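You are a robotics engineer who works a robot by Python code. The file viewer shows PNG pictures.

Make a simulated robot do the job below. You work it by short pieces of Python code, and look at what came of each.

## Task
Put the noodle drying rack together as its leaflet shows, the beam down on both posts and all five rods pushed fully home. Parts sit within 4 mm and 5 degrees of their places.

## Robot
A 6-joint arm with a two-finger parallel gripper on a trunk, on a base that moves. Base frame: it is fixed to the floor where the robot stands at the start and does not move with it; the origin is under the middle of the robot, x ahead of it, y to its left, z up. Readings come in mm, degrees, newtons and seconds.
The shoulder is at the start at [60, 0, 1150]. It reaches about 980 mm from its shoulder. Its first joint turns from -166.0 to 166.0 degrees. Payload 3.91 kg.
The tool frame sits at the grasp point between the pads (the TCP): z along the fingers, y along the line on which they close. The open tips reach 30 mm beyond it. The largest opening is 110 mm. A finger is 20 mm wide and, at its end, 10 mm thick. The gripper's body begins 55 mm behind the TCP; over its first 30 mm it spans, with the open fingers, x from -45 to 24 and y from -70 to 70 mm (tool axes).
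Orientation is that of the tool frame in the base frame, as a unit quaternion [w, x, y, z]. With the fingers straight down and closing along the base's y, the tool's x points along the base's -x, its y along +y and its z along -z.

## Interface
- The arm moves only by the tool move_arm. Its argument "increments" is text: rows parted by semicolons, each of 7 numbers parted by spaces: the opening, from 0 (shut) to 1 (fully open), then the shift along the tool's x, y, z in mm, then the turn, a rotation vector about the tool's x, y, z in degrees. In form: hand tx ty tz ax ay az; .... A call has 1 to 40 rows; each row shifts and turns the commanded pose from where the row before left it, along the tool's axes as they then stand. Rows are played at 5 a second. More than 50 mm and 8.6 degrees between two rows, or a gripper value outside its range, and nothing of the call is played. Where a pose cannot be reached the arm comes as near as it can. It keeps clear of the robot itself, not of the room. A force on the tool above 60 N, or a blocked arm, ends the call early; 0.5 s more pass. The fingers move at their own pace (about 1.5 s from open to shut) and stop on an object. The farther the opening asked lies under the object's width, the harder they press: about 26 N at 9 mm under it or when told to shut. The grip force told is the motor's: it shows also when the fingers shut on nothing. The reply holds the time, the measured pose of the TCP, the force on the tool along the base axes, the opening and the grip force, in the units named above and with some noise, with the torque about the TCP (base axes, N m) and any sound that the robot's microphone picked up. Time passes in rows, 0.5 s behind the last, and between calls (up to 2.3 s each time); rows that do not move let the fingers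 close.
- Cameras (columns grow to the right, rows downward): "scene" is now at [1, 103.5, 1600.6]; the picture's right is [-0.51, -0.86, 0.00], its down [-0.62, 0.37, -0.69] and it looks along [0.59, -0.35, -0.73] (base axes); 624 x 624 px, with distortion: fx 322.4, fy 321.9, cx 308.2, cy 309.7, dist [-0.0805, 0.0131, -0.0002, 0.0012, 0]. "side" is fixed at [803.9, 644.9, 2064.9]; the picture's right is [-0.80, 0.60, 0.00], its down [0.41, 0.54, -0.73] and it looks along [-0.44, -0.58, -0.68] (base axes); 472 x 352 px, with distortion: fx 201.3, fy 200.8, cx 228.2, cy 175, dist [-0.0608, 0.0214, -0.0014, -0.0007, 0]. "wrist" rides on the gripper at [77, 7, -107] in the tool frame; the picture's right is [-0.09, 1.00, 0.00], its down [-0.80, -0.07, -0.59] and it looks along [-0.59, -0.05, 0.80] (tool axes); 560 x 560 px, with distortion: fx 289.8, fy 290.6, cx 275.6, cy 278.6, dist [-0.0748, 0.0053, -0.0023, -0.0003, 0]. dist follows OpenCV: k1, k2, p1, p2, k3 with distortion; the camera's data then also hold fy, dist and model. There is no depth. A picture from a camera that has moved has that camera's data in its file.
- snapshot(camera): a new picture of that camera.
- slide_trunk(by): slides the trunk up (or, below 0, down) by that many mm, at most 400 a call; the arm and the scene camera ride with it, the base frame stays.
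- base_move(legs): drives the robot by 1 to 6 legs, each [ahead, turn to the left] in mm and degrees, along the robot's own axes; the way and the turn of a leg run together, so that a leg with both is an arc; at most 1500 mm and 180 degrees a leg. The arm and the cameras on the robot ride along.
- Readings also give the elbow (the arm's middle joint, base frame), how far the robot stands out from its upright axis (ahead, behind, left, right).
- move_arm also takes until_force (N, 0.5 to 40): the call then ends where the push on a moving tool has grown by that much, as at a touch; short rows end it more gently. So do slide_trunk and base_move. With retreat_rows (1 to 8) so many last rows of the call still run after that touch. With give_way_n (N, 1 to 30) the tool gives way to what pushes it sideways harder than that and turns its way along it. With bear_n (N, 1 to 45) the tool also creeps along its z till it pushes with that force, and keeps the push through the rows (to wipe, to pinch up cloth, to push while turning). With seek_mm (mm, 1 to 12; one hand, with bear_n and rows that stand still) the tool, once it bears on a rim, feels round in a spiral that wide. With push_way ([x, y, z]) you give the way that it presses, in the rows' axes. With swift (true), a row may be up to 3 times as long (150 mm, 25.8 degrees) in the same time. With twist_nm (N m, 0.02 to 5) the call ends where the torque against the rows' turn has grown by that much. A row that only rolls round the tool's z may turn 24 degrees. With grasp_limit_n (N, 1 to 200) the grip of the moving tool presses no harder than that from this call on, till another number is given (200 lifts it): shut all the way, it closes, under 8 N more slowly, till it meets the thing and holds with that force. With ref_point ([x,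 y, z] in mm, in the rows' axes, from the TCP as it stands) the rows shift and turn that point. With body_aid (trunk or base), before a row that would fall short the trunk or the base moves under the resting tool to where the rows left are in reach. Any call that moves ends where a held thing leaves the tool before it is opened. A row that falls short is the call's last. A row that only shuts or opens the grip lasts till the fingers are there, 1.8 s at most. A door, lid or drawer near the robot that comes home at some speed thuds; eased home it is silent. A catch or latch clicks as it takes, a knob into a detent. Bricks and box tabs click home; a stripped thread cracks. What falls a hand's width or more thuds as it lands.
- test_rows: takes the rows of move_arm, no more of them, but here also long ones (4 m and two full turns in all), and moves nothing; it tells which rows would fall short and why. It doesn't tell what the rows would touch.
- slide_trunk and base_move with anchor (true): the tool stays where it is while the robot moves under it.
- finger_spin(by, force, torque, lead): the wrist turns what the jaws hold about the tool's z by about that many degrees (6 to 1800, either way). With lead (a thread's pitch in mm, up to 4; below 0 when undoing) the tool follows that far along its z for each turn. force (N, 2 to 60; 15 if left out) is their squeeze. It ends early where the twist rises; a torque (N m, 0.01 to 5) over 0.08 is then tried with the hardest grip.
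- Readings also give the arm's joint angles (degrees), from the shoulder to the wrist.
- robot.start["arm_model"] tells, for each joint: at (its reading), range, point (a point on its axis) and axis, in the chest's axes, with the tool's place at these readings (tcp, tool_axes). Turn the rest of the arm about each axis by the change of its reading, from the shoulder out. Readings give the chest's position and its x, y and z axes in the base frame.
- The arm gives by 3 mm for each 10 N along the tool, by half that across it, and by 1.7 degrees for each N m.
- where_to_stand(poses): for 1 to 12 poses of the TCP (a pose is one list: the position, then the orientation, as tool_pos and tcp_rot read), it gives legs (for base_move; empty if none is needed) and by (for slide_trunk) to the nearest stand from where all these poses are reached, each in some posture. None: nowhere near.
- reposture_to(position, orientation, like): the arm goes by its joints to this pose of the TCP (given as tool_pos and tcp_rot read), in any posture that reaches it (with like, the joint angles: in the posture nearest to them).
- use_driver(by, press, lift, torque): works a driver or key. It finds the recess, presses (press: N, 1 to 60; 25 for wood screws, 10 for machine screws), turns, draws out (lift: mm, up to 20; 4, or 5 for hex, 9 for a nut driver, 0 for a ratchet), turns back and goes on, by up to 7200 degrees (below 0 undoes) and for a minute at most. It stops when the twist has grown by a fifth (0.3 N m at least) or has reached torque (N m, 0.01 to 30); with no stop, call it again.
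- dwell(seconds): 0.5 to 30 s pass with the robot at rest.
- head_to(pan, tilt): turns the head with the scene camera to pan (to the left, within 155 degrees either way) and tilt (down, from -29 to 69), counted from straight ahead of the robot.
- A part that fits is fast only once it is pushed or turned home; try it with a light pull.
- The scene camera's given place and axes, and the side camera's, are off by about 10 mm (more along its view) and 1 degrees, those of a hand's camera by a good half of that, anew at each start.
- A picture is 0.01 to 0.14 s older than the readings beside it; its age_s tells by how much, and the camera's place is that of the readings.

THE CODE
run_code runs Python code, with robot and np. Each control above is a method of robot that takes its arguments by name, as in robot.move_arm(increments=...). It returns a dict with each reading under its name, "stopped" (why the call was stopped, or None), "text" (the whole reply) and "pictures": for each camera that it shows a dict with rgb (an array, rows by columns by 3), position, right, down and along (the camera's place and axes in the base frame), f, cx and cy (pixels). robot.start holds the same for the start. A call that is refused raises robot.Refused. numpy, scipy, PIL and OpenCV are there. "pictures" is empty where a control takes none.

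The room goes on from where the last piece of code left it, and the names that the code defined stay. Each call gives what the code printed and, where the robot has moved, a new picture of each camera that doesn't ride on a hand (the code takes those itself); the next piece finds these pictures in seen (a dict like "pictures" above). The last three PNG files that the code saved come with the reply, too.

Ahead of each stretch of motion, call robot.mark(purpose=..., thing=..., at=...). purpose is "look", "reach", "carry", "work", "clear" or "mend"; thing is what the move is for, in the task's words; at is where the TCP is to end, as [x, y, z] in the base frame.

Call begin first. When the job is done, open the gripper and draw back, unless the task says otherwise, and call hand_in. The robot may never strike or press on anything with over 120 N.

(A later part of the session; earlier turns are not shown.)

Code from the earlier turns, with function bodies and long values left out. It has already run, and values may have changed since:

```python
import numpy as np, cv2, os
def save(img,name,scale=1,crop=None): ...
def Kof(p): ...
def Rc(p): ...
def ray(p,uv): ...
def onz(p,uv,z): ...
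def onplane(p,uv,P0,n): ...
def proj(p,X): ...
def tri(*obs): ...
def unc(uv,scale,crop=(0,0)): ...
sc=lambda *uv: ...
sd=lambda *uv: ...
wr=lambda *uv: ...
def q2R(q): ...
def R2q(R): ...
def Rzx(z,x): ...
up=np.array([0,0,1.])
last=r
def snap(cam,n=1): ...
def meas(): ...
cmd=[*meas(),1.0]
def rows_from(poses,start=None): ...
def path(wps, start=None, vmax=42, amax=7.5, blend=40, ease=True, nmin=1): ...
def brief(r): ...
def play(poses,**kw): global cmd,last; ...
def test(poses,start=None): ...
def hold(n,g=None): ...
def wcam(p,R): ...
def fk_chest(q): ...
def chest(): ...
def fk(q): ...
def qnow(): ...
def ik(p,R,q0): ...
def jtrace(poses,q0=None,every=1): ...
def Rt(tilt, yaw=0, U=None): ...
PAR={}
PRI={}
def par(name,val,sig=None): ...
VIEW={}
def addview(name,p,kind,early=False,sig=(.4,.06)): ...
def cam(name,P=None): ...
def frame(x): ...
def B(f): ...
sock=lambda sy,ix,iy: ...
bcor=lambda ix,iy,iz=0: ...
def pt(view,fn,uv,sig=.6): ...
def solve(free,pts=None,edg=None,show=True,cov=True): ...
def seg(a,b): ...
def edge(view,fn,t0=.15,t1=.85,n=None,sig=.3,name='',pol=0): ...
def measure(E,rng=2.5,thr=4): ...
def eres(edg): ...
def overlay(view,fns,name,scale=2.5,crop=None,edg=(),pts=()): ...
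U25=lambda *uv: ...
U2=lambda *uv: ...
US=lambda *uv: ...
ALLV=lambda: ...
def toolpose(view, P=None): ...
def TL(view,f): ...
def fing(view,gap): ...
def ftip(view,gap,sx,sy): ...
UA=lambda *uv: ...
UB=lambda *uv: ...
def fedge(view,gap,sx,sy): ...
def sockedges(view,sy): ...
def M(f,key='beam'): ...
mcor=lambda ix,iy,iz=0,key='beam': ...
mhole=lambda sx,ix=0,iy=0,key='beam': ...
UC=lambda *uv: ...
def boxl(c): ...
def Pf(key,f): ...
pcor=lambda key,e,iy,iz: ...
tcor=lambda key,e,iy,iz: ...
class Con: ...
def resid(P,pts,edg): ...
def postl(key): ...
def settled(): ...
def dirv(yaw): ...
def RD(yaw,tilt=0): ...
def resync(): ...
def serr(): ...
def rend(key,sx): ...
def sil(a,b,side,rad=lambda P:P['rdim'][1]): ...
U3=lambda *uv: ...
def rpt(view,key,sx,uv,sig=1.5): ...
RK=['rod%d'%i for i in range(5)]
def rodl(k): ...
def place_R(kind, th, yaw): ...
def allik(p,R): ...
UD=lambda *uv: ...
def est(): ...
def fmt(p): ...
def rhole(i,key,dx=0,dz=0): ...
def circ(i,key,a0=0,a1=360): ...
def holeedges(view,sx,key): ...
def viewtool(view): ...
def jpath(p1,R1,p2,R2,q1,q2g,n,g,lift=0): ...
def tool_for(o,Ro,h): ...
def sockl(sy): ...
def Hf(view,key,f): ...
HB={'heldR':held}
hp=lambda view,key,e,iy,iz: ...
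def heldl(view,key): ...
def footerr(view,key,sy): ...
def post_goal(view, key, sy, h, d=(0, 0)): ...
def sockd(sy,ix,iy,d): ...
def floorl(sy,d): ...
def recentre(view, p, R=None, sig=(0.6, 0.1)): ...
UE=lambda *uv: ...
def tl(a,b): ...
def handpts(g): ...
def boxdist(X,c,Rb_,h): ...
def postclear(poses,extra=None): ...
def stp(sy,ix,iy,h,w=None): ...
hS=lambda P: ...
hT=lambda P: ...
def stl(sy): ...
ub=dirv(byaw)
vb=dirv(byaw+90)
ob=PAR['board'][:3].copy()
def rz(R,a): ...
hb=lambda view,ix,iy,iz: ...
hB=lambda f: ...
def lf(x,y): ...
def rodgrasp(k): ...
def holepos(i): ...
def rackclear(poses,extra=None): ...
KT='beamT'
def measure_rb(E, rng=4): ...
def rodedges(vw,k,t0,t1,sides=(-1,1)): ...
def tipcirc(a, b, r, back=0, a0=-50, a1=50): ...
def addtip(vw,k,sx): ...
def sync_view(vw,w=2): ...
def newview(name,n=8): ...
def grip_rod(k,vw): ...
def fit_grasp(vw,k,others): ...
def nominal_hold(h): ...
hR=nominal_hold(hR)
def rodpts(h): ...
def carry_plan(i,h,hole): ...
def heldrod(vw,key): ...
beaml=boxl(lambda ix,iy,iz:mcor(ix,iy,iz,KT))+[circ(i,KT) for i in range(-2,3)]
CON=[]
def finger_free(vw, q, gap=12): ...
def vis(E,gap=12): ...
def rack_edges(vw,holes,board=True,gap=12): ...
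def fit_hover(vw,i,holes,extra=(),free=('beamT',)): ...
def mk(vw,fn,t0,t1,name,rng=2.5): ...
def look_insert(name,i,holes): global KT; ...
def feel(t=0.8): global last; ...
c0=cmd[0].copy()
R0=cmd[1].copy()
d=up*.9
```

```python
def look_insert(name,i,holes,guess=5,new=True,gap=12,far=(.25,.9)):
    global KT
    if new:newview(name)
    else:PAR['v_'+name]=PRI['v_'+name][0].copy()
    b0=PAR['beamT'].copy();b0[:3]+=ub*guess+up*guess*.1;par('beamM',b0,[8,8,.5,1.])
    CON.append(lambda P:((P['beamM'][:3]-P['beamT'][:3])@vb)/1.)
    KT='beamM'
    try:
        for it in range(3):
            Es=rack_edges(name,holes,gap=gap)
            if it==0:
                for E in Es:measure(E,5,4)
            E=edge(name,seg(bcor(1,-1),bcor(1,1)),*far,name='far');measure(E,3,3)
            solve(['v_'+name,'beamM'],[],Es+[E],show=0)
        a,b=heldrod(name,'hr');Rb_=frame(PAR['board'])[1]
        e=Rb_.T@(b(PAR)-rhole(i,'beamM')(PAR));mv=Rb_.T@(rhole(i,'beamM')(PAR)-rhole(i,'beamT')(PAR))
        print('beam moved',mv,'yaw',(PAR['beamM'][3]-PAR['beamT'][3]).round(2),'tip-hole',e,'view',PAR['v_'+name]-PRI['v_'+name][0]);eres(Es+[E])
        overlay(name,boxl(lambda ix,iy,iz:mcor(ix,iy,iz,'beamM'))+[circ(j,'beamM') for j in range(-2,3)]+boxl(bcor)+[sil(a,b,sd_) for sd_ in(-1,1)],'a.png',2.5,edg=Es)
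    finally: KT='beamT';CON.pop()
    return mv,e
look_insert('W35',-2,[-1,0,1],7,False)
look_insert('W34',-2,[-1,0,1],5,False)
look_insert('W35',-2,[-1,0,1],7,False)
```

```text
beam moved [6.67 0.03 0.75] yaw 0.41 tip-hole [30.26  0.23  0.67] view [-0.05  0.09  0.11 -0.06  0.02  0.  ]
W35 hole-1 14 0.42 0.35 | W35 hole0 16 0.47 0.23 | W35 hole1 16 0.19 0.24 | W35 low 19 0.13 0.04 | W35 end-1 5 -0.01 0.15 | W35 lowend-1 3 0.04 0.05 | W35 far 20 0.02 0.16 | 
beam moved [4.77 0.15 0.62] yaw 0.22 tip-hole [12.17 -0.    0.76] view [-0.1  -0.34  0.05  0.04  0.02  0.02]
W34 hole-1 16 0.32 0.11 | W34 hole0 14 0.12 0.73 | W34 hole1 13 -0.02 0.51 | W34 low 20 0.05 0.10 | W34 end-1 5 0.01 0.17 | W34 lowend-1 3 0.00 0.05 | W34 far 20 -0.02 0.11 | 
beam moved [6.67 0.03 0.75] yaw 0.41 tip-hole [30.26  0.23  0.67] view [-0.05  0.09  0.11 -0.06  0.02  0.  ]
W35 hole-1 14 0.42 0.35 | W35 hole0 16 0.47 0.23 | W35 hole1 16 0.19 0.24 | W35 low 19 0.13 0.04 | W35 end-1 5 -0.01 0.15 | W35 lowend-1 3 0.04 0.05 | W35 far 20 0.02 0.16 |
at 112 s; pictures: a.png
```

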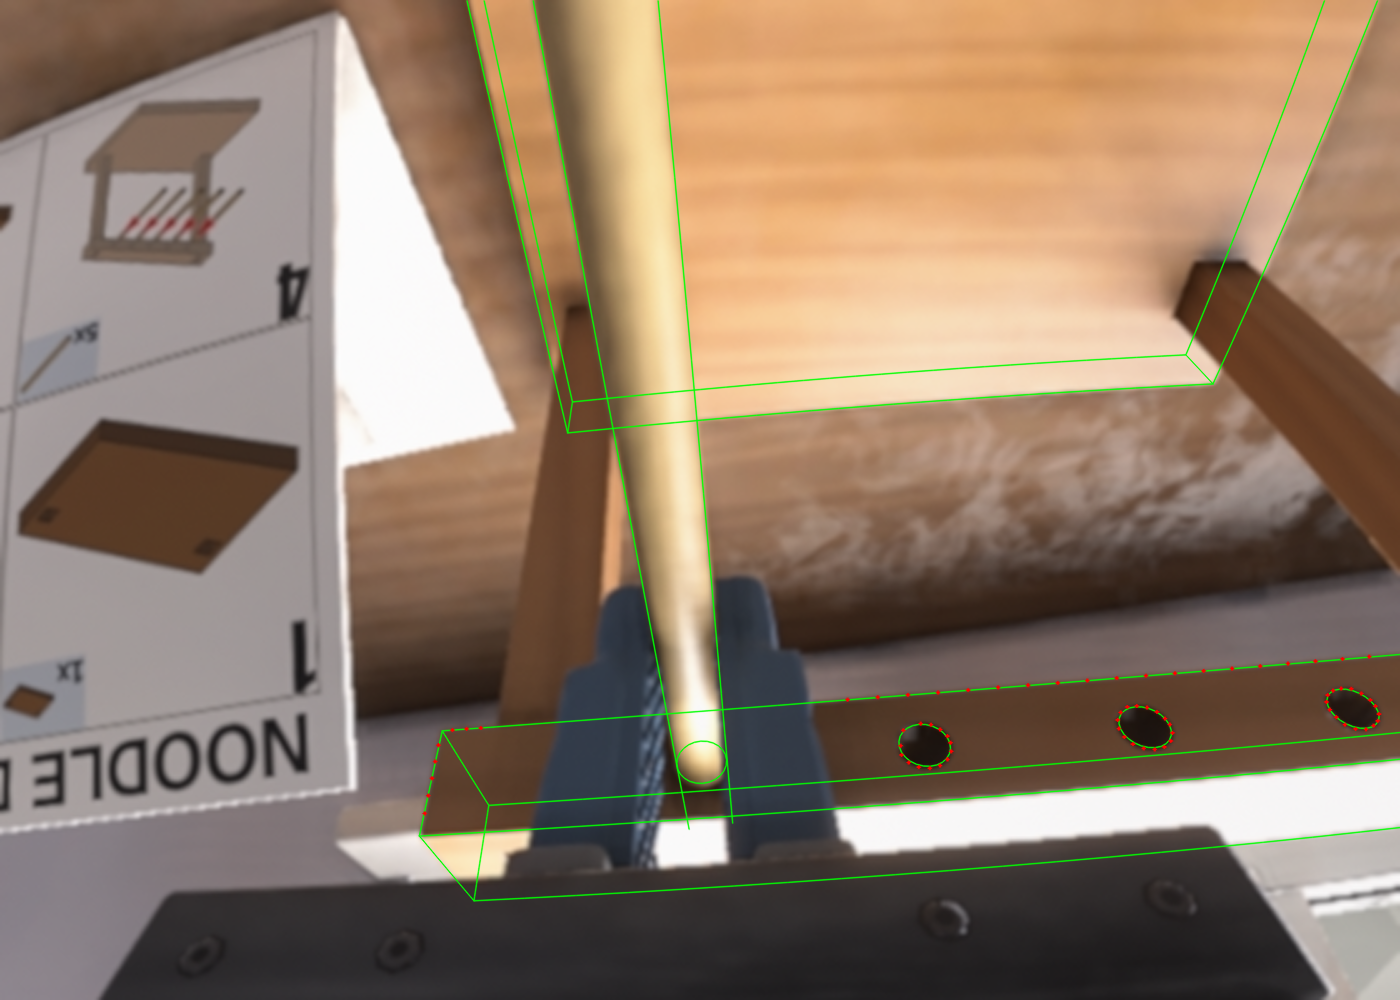

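```python
cmd[0],cmd[1]=est();c0=cmd[0].copy();R0=cmd[1].copy()
play([(c0-ub*x-up*.09*x,R0,0) for x in(1.5,3.5,5.5,7.2,7.2,7.2)])
serr()
look_insert('W36',-2,[-1,0,1],1.5)
```

```text
t 113.7 pos [585.8, -619.9, 1078.6] F [-0.6, 0.1, -0.3] T [0.0, 0.02, -0.03] gap 11.0 grip 25.9 J [33.6, 32.5, 0.0, 94.2, 11.5, 40.7, -38.5] stop None
   > mean force: [0.11, -0.17, 0.1]
   > joints allow a turn about the tool's z of: [210.0, -130.0]
   err [1.98 0.77 0.03] [-0.1  -0.12  0.06]
settled [ 583.47 -620.32 1079.27] off [-0.34  0.35  0.7 ] [-0.14 -0.04  0.04]
beam moved [0.8  0.37 0.52] yaw 0.11 tip-hole [30.17  0.47  0.71] view [-0.1   0.21  0.62 -0.13 -0.01  0.03]
W36 hole-1 14 0.50 0.19 | W36 hole0 14 0.38 0.15 | W36 hole1 14 0.10 0.34 | W36 low 19 -0.01 0.08 | W36 end-1 5 0.01 0.11 | W36 lowend-1 3 0.00 0.05 | W36 far 20 0.06 0.10 |
at 114 s; pictures: scene, side, a.png
```

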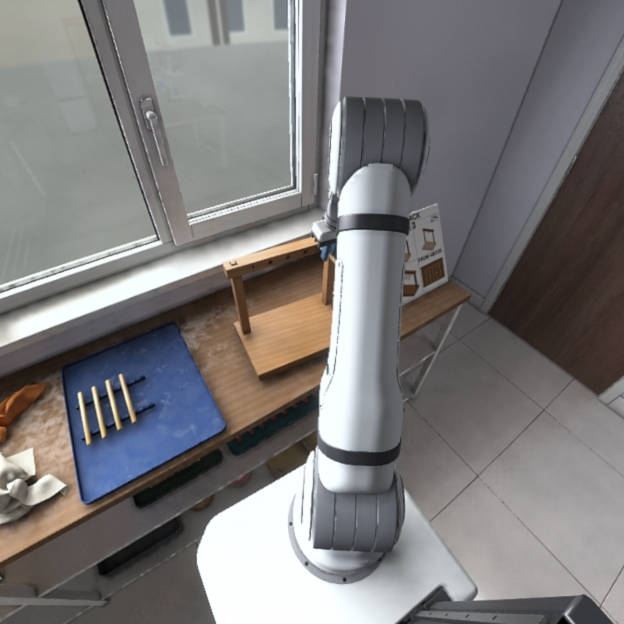

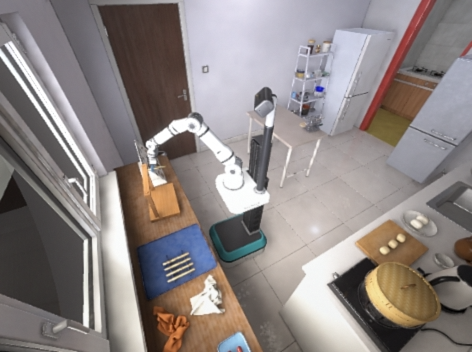

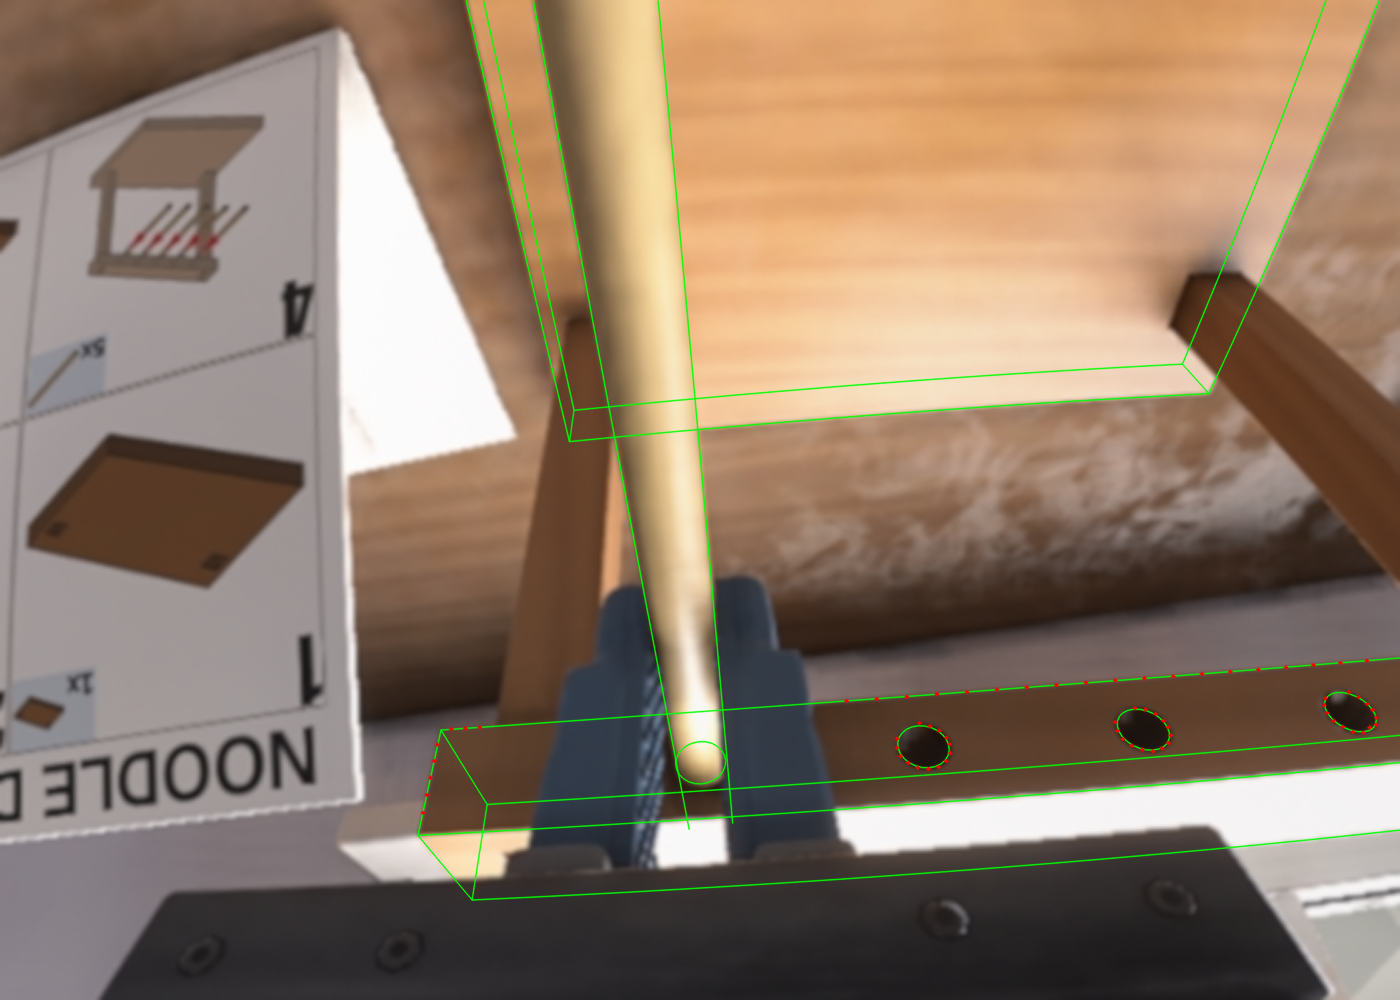

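```python
ZFIN=est()[0][2]-0;print('tcp z when seated',ZFIN,'tip z',(est()[0]+est()[1]@hR[0])[2])
INS=[-2]
def rodsclear(poses,extra=None):
    out=[]
    for p,R,g in poses:
        H=handpts(g) if extra is None else np.vstack([handpts(g),extra]);X=p+H@R.T
        out.append(min([boxdist(X,rhole(i,'beamT')(PAR)-ub*70,frame(PAR['board'])[1],np.array([70,6,6])).min() for i in INS]))
    return np.array(out).round(0)
def next_rod(k,nm_old,nm_new,vw):
    cmd[0],cmd[1]=(cmd[0]+est()[0])/2,est()[1];p0=cmd[0].copy();R0=cmd[1].copy()
    pg,Rg=rodgrasp(k)
    side=ob+vb*235-ub*105;side[2]=p0[2]+22
    pp=path([(p0+up*46-ub*6,R0,.26),(side,R0,.26),(pg+up*90,Rg,.25),(pg+up*40,Rg,.25)],start=(p0,R0,.26),blend=30,vmax=42)
    c1=rackclear(pp);c2=rodsclear(pp);print(len(pp),c1,c2);assert c1.min()>10 and c2.min()>5
    robot.mark(purpose='clear',thing=nm_old,at=fmt(p0+up*46))
    play([(p0,R0,.26),(p0,R0,.26)]+pp[:2])
    robot.mark(purpose='reach',thing=nm_new,at=fmt(pg))
    play(pp[2:]+pp[-1:]);serr();newview(vw)
    rest=RK[RK.index(k):];Es=[]
    spec=[(.12,.93),(.12,.7),(.12,.93),(.2,.93),(.55,.93)]
    for it in range(2):
        Es=[]
        for j,o in enumerate(rest):
            Es+=rodedges(vw,o,*spec[j])
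            if j!=1:Es.append(addtip(vw,o,1))
        for o in rest:par(o,PAR[o].copy() if it==0 else PRI[o][0],[.4,.4,.1,.3] if o!='rod4' else [.8,1,.1,1])
        solve(['v_'+vw]+rest,[],Es,show=2*it)
    eres(Es)
    overlay(vw,sum([rodl(o) for o in rest],[]),'a.png',2.5,edg=Es)
    Sx=snap('scene',12);addview('S'+vw,Sx,'scene')
    ls=[sil(lambda P,i=i:rhole(i,'beamT')(P)-ub*140,rhole(i,'beamT'),sd_) for i in INS for sd_ in(-1,1)]
    overlay('S'+vw,beaml[:12]+ls,'b.png',8,(205,215,385,345))
next_rod('rod1','first rod','second rod','W37')
```

```text
tcp z when seated 1078.9333682317724 tip z 1065.624310562935
21 [ 24.  30.  37.  40.  44.  48.  52.  57.  62.  70.  88.  84.  97. 122. 154. 187. 220. 253. 280. 288. 292.] [  8.  14.  21.  51.  90. 124. 153. 187. 223. 259. 291. 319. 350. 383. 416. 449. 482. 515. 542. 550. 552.]
t 115.4 pos [581.7, -613.5, 1115.3] F [0.2, 1.3, 0.0] T [0.02, 0.03, 0.0] gap 28.9 grip 0.1 J [33.4, 28.8, 0.0, 94.1, 10.6, 44.3, -37.2] stop None
   > joints allow a turn about the tool's z of: [210.0, -130.0]
   err [ 1.19 -1.26 -0.94] [ 0.02 -0.04  0.01]
t 119.6 pos [757.1, -21.4, 860.3] F [0.6, 0.4, -0.2] T [0.02, 0.03, 0.0] gap 28.1 grip 0.1 J [-30.6, 56.1, 0.0, 89.2, -18.2, 22.4, 43.9] stop None
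   > joints allow a turn about the tool's z of: [130.0, -210.0]
   err [ 2.4  -1.08  1.59] [0.09 0.   0.  ]
settled [756.14 -20.81 862.6 ] off [ 1.45 -0.49  3.89] [ 0.1  -0.04 -0.08]
rms 0.52
v_W37 [ 0.36 -0.81  2.    0.01  0.04 -0.  ] +- [0.36 0.36 0.74 0.09 0.09 0.09]
rod1 [738.37 -17.6  803.42  -9.42] +- [0.33 0.27 0.1  0.14]
rod2 [744.7   19.69 803.4   -9.37] +- [0.4  0.25 0.1  0.16]
rod3 [749.78  57.67 803.37  -9.39] +- [0.34 0.28 0.1  0.15]
rod4 [757.39  94.44 803.36  -9.21] +- [0.47 0.37 0.1  0.21]
W37 rod1 20 -0.37 0.11 | W37 rod1 20 -0.36 0.17 | W37 rod1tip 3 -0.02 0.09 | W37 rod2 20 -0.35 0.13 | W37 rod2 20 -0.36 0.14 | W37 rod3 20 -0.21 0.12 | W37 rod3 19 -0.27 0.27 | W37 rod3tip 3 -0.05 0.04 | W37 rod4 20 -0.12 0.08 | W37 rod4 20 0.08 1.26 | W37 rod4tip 3 -0.03 0.02 |
at 120 s; pictures: scene, side, a.png, b.png
```

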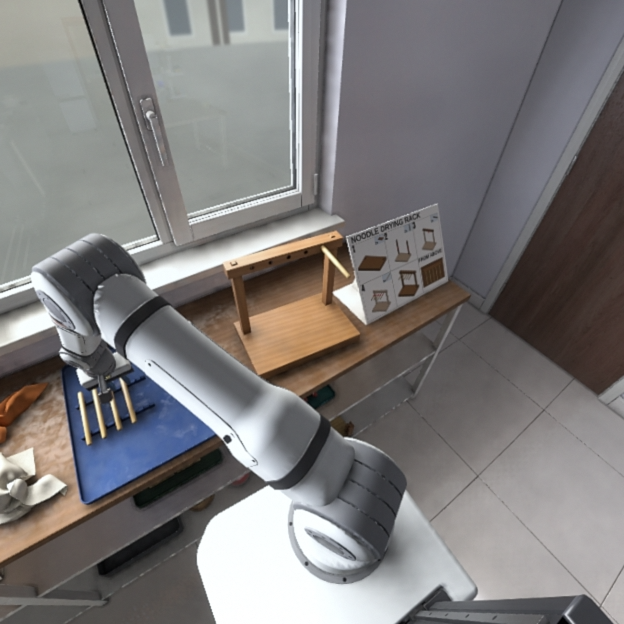

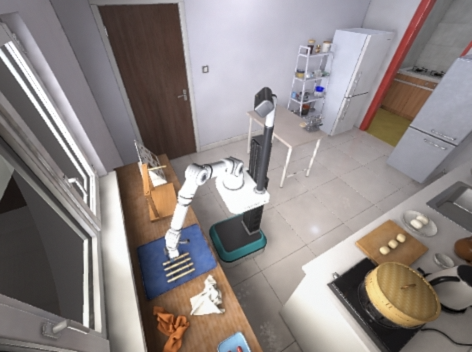

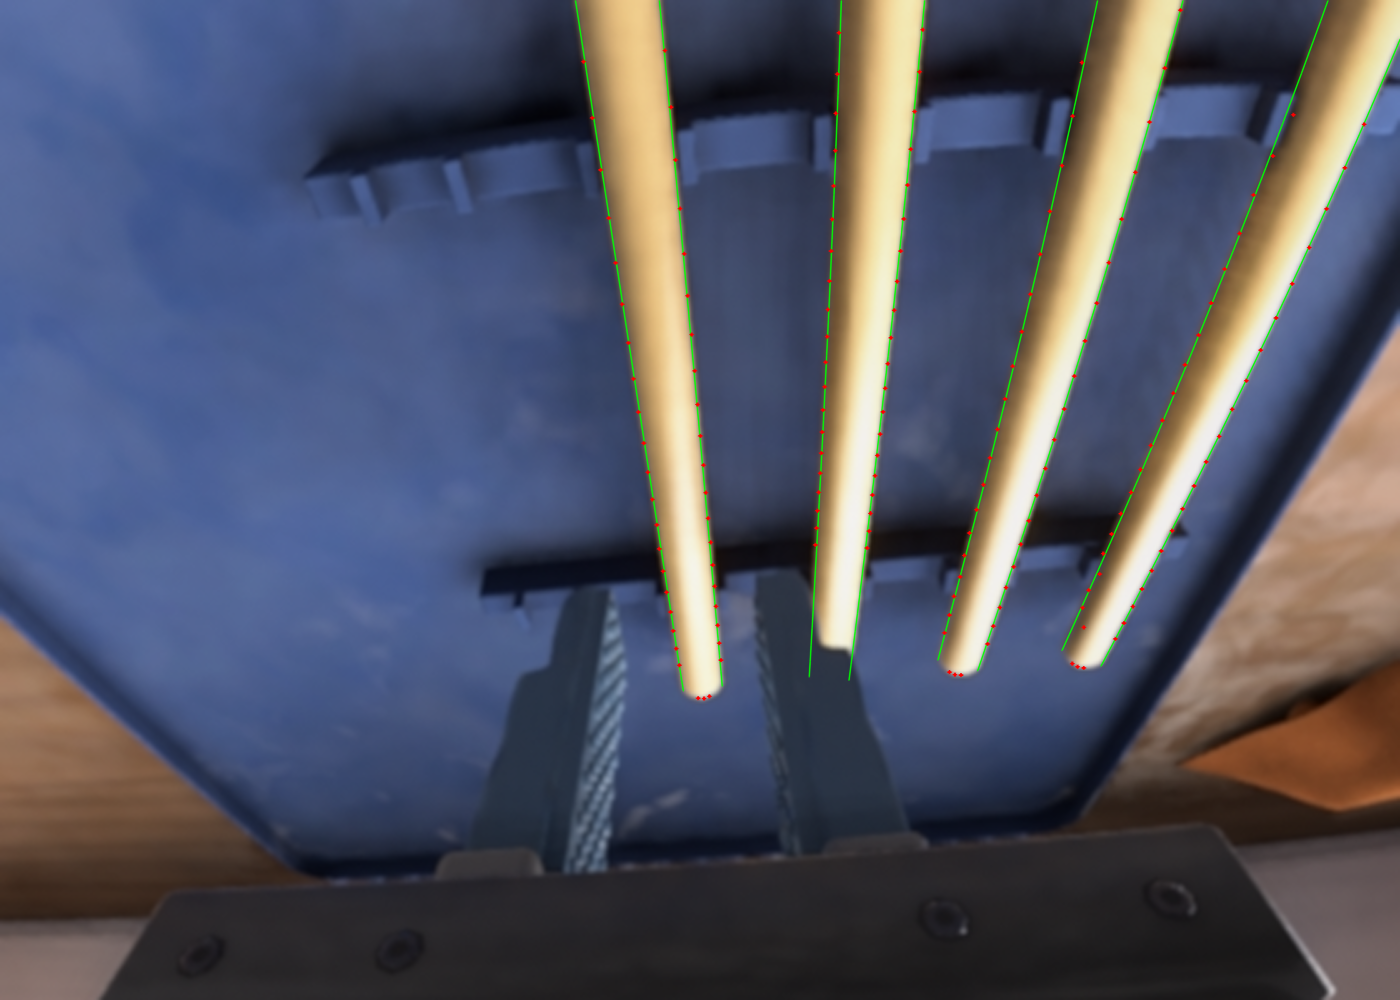

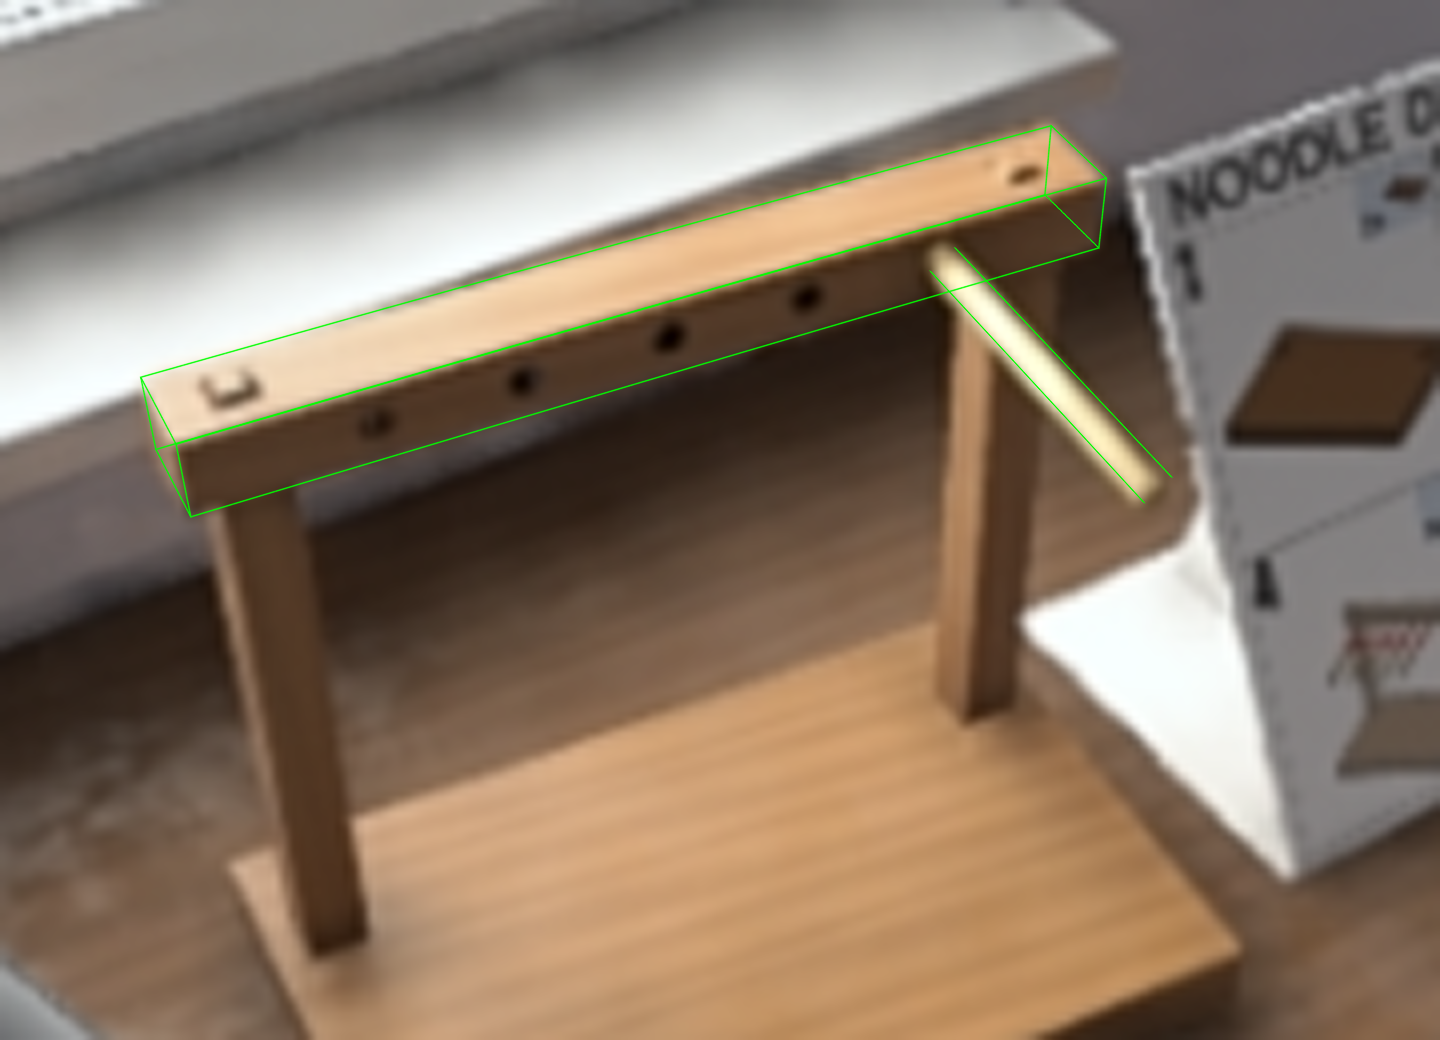

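```python
def fit_grasp(vw,k,others):
    k2=k+'g';par(k2,PAR[k].copy(),[.3,1.5,.05,1.])
    Es=rodedges(vw,k2,.3,.55)+rodedges(vw,k2,.78,.93,sides=(1,))+[addtip(vw,k2,1)]
    for o,(a,b) in others.items():Es+=rodedges(vw,o,a,b)
    # the near rib and its little posts are the same in every grasp picture, so only the rods are used
    solve(['v_'+vw,k2],[],Es,show=2);eres(Es)
    pT,RT=viewtool(vw);tip=rend(k2,1)(PAR);ax=dirv(PAR[k2][3]);Rr=np.array([ax,np.cross(up,ax),up]).T
    h=(RT.T@(tip-pT),RT.T@Rr);print('tip in hand',h[0],'axis',h[1][:,0],'height under tcp',pT[2]-tip[2],est()[0][2]-tip[2])
    return nominal_hold(h)
def fetch(k,vw0,vw1,vw2,i,name):
    global hR
    grip_rod(k,vw0);newview(vw1)
    assert 9<last['finger_gap']<13
    rest=RK[RK.index(k)+1:]
    hR=fit_grasp(vw1,k,dict(zip(rest,[(.3,.75),(.5,.93),(.7,.93)])))
    sync_view(vw1)
    pp,pH,RH,cl=carry_plan(i,hR,rhole(i,'beamT')(PAR)+up*1.5);c2=rodsclear(pp,rodpts(hR));print(c2)
    assert cl.min()>8 and c2.min()>15
    robot.mark(purpose='carry',thing=name,at=fmt(pH+ub*41-up*8))
    play(pp+pp[-1:]*2);serr();newview(vw2)
    HB['hr']=hR;par('hr',np.zeros(6),[.5,.25,.4,.1,.4,.3])
fetch('rod1','W37','W38','W39',-1,'second rod')
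BT0=PAR['beamT'].copy();par('beamT',BT0,[.5,.5,.3,.15])
ex=[mk('W39',seg(bcor(1,-1),bcor(1,1)),.4,.9,'far'),mk('W39',seg(bcor(-1,-1),bcor(1,-1)),.35,.75,'R')]
pC,RC=fit_hover('W39',-1,[0,1,2],ex);print(pC,cmd[0])
print('absolute: tip z now',(est()[0]+est()[1]@hR[0])[2],'drop by abs',(est()[0]+est()[1]@hR[0])[2]-1065.6,'drop by vision',cmd[0][2]-pC[2])
```

```text
t 121.7 pos [754.5, -19.6, 817.6] F [-1.6, -2.7, 0.5] T [-0.08, 0.0, -0.01] gap 10.6 grip 25.7 J [-30.7, 60.8, 0.0, 87.7, -21.2, 19.6, 47.2] stop None
   > mean force: [-0.02, -1.98, 0.01]
   > joints allow a turn about the tool's z of: [120.0, -220.0]
   err [-0.18  0.71 -1.12] [-0.01  0.12 -0.08]
settled [754.81 -19.85 819.21] off [0.14 0.46 0.48] [-0.1   0.17 -0.18]
rms 0.6
v_W38 [-0.18 -1.44  0.46  0.02  0.16  0.06] +- [0.19 0.39 0.47 0.09 0.08 0.09]
rod1g [738.44 -16.96 803.43  -9.35] +- [0.29 0.16 0.05 0.14]
W38 rod1g 20 -0.35 0.09 | W38 rod1g 20 -0.35 0.15 | W38 rod1g 7 0.00 0.15 | W38 rod1gtip 3 0.10 0.16 | W38 rod2 19 -0.44 0.11 | W38 rod2 20 -0.29 0.31 | W38 rod3 20 -0.26 0.11 | W38 rod3 20 -0.34 0.27 | W38 rod4 15 0.25 0.09 | W38 rod4 16 0.27 1.42 | 
tip in hand [-62.6    0.11  31.41] axis [-0.97  0.    0.26] height under tcp 14.326381585939771 14.971977031361007
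20 [295. 288. 264. 231. 201. 172. 143. 119. 102.  97.  89.  68.  57.  55.  52.  49.  43.  33.  22.  11.]
[558. 549. 526. 493. 460. 428. 397. 366. 335. 304. 274. 241. 205. 169. 136. 108.  85.  62.  37.  34.]
t 126.3 pos [558.8, -560.7, 1087.8] F [0.2, 0.0, 0.3] T [0.0, -0.02, -0.03] gap 10.6 grip 26.1 J [31.2, 24.7, 0.0, 106.0, 12.3, 36.7, -37.1] stop None
   > mean force: [0.3, -0.14, -0.37]
   > joints allow a turn about the tool's z of: [210.0, -130.0]
   err [-0.72 -0.81 -0.71] [ 0.23 -0.39  0.06]
settled [ 558.06 -561.17 1087.02] off [-1.46 -1.28 -1.49] [ 0.21 -0.22 -0.01]
rms 0.41
v_W39 [ 0.08  0.47  0.39 -0.11  0.07  0.05] +- [0.41 0.41 0.36 0.06 0.07 0.06]
hr [ 0.08  0.07  0.09 -0.    0.   -0.  ] +- [0.44 0.25 0.27 0.1  0.4  0.3 ]
beamT [ 668.42 -535.96 1079.66   74.42] +- [0.33 0.28 0.26 0.1 ]
W39 hole0 16 0.10 0.13 | W39 hole1 14 0.04 0.43 | W39 hole2 15 -0.13 0.67 | W39 low 19 -0.03 0.14 | W39 end-1 5 0.03 0.14 | W39 lowend-1 3 -0.01 0.13 | W39 far 20 0.03 0.11 | W39 R 18 0.00 0.09 | W39 rod 17 -1.52 1.05 | W39 rod 20 -0.17 0.69 | W39 tip 3 0.07 0.26 | 
tip-hole [-10.96  -1.45   8.7 ] yaw 0.02 pitch 0.27
[ 570.53 -561.43 1080.14] [ 559.52 -559.89 1088.51]
absolute: tip z now 1073.3594020729377 drop by abs 7.759402072937746 drop by vision 8.372600761452532
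at 126 s; pictures: scene, side, a.png
```

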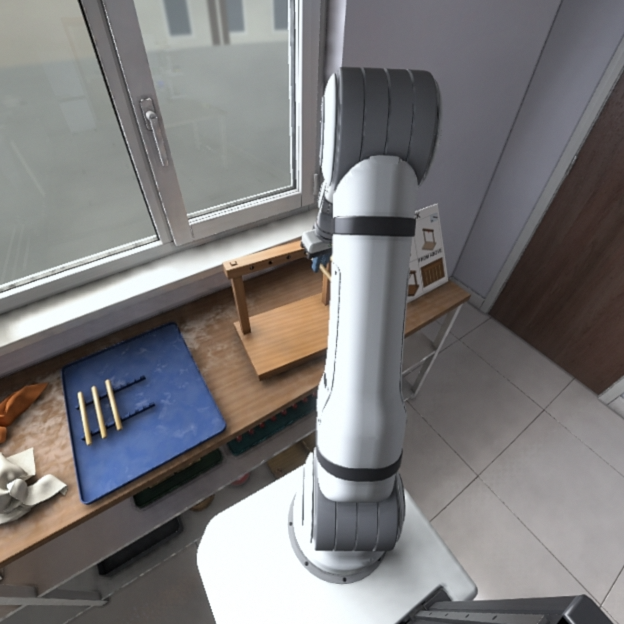

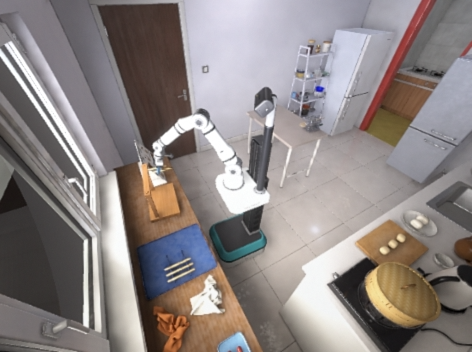

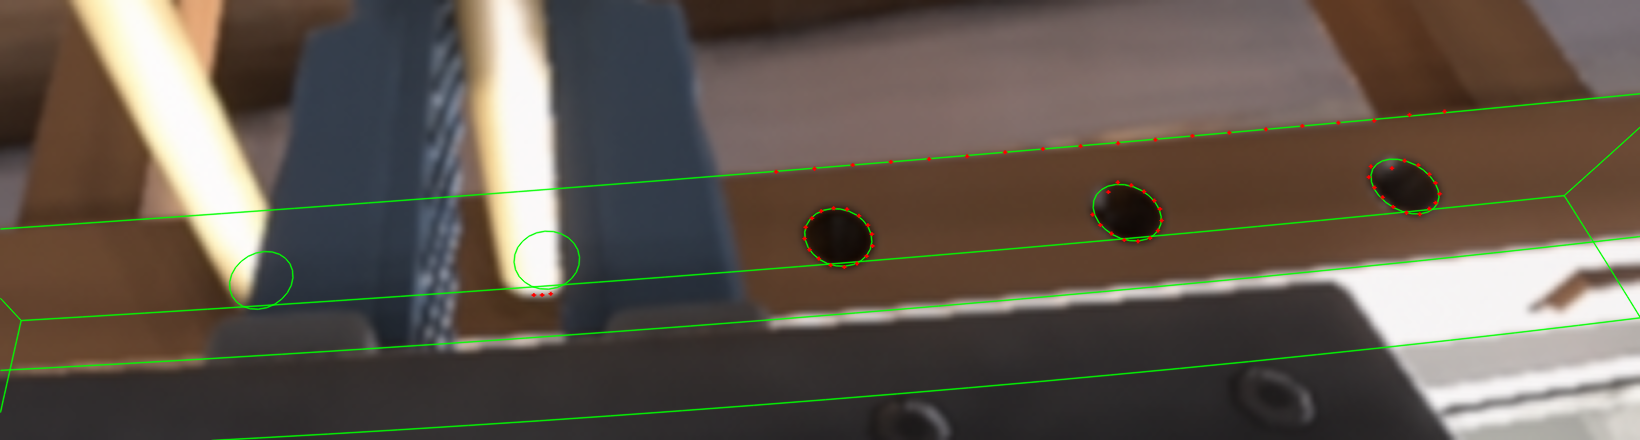

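```python
def push_rod(pC,RC,bias,name,side=0.):
    p=pC+up*bias+vb*side
    robot.mark(purpose='work',thing=name,at=fmt(p+ub*30))
    ds=[-2.5,-.5,1.5,3.5,6,9,13,17,21,25,28,30.5,32.5,34.5,36.5,38.5,40.5,42,43.5]
    first=(cmd[0]+p-ub*5)/2+ub*0
    play([(first,RC,0),(p-ub*5,RC,0)]+[(p+ub*d+up*np.interp(d,[26,37],[0,.6]),RC,0) for d in ds],until_force=5)
    serr();print('travel',(est()[0]-p)@ub)
push_rod(pC,RC,1.8,'second rod',.2)
look_insert('W40',-1,[0,1,2],6,far=(.4,.9))
```

```text
t 130.6 pos [603.8, -570.7, 1081.3] F [-2.3, 0.8, -2.7] T [0.08, 0.24, 0.0] gap 10.6 grip 26.2 J [28.6, 30.1, 0.0, 97.7, 9.9, 39.5, -32.3] stop stopped in row 19: the force on the tool changed by as much as was asked; the commanded pose now lies on the row's line, as far along as the tool got
   > joints allow a turn about the tool's z of: [200.0, -140.0]
   > stopped in row 19: the force on the tool changed by as much as was asked; the commanded pose now lies on the row's line, as far along as the tool got
settled [ 604.21 -571.68 1080.72] off [ 0.41 -0.98 -0.58] [ 0.01  0.12 -0.01]
travel 34.86409842518595
beam moved [5.41 0.69 0.48] yaw 0.05 tip-hole [29.78 -0.01  1.57] view [-0.23  0.18 -0.09 -0.07 -0.04 -0.03]
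W40 hole0 16 0.38 0.72 | W40 hole1 16 0.18 0.63 | W40 hole2 15 -0.13 0.86 | W40 low 20 0.10 0.27 | W40 end-1 5 -0.04 0.20 | W40 lowend-1 3 0.20 0.25 | W40 far 20 0.00 0.11 |
at 131 s; pictures: scene, side, a.png
```

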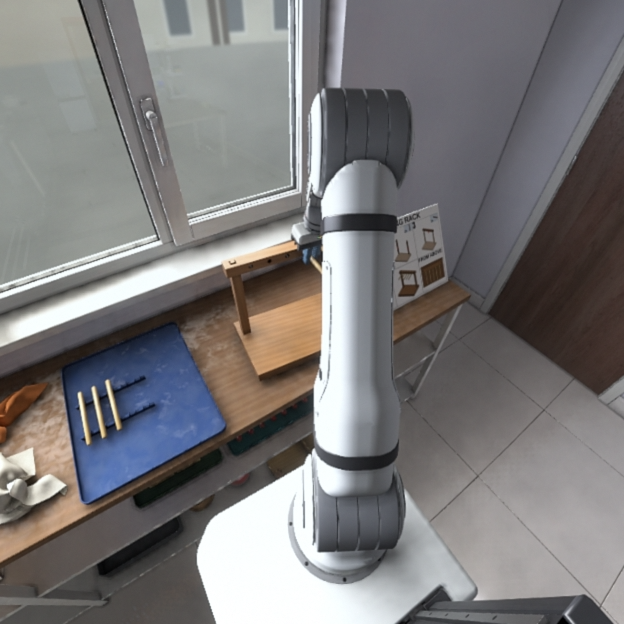

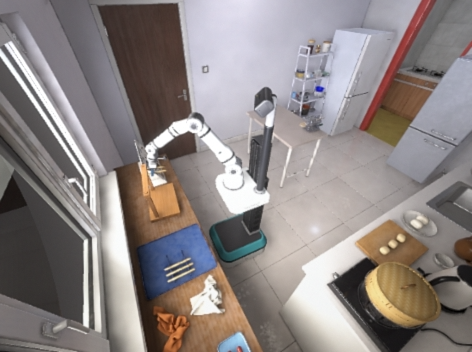

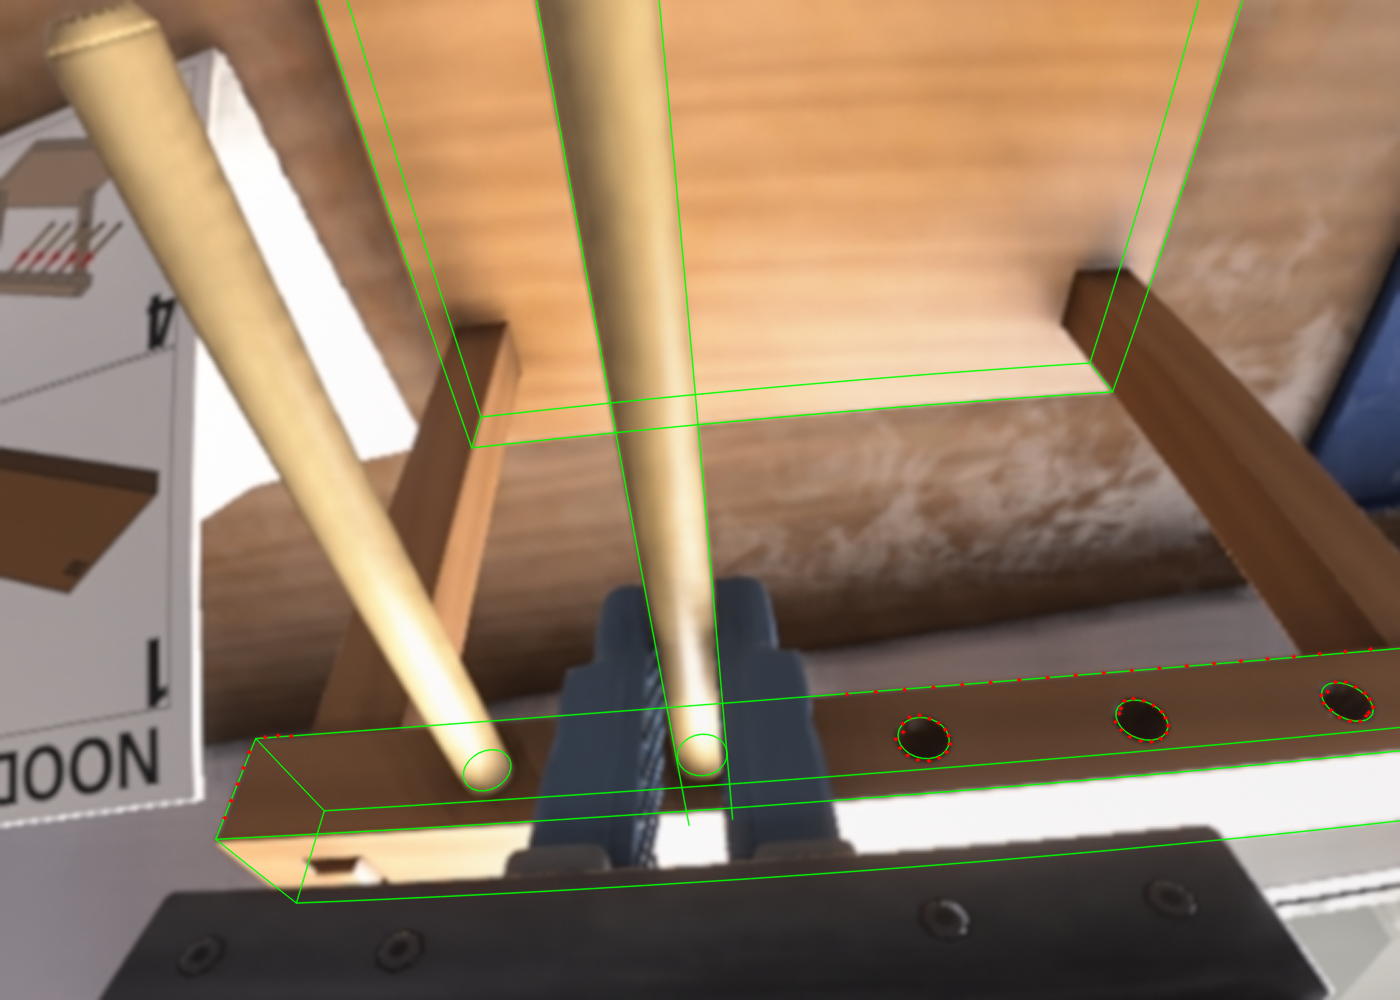

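```python
def ease(back,dz,dy=0.):
    cmd[0],cmd[1]=est();c0=cmd[0].copy();R0=cmd[1].copy()
    play([(c0+(-ub*back+up*dz+vb*dy)*f,R0,0) for f in(.25,.55,.85,1,1,1)]);serr()
ease(6.0,-1.4)
look_insert('W41',-1,[0,1,2],1,far=(.4,.9))
```

```text
t 131.9 pos [600.0, -570.7, 1079.8] F [1.3, -0.1, 0.6] T [0.05, -0.02, -0.07] gap 10.6 grip 26.6 J [28.9, 29.6, 0.0, 98.9, 10.4, 38.7, -33.1] stop None
   > mean force: [-0.72, -0.2, -0.33]
   > joints allow a turn about the tool's z of: [200.0, -140.0]
   err [ 1.77 -1.12  0.19] [ 0.07 -0.3   0.02]
settled [ 599.55 -570.98 1080.09] off [ 1.32 -1.4   0.48] [-0.09 -0.19 -0.04]
beam moved [ 1.13  0.12 -0.28] yaw 0.1 tip-hole [29.75  0.01  1.72] view [-0.05  0.26 -0.38 -0.04 -0.03 -0.08]
W41 hole0 15 0.22 0.78 | W41 hole1 14 0.39 0.13 | W41 hole2 14 0.06 0.37 | W41 low 20 0.04 0.23 | W41 end-1 5 -0.05 0.10 | W41 lowend-1 3 0.23 0.17 | W41 far 20 -0.02 0.14 |
at 132 s; pictures: scene, side, a.png
```

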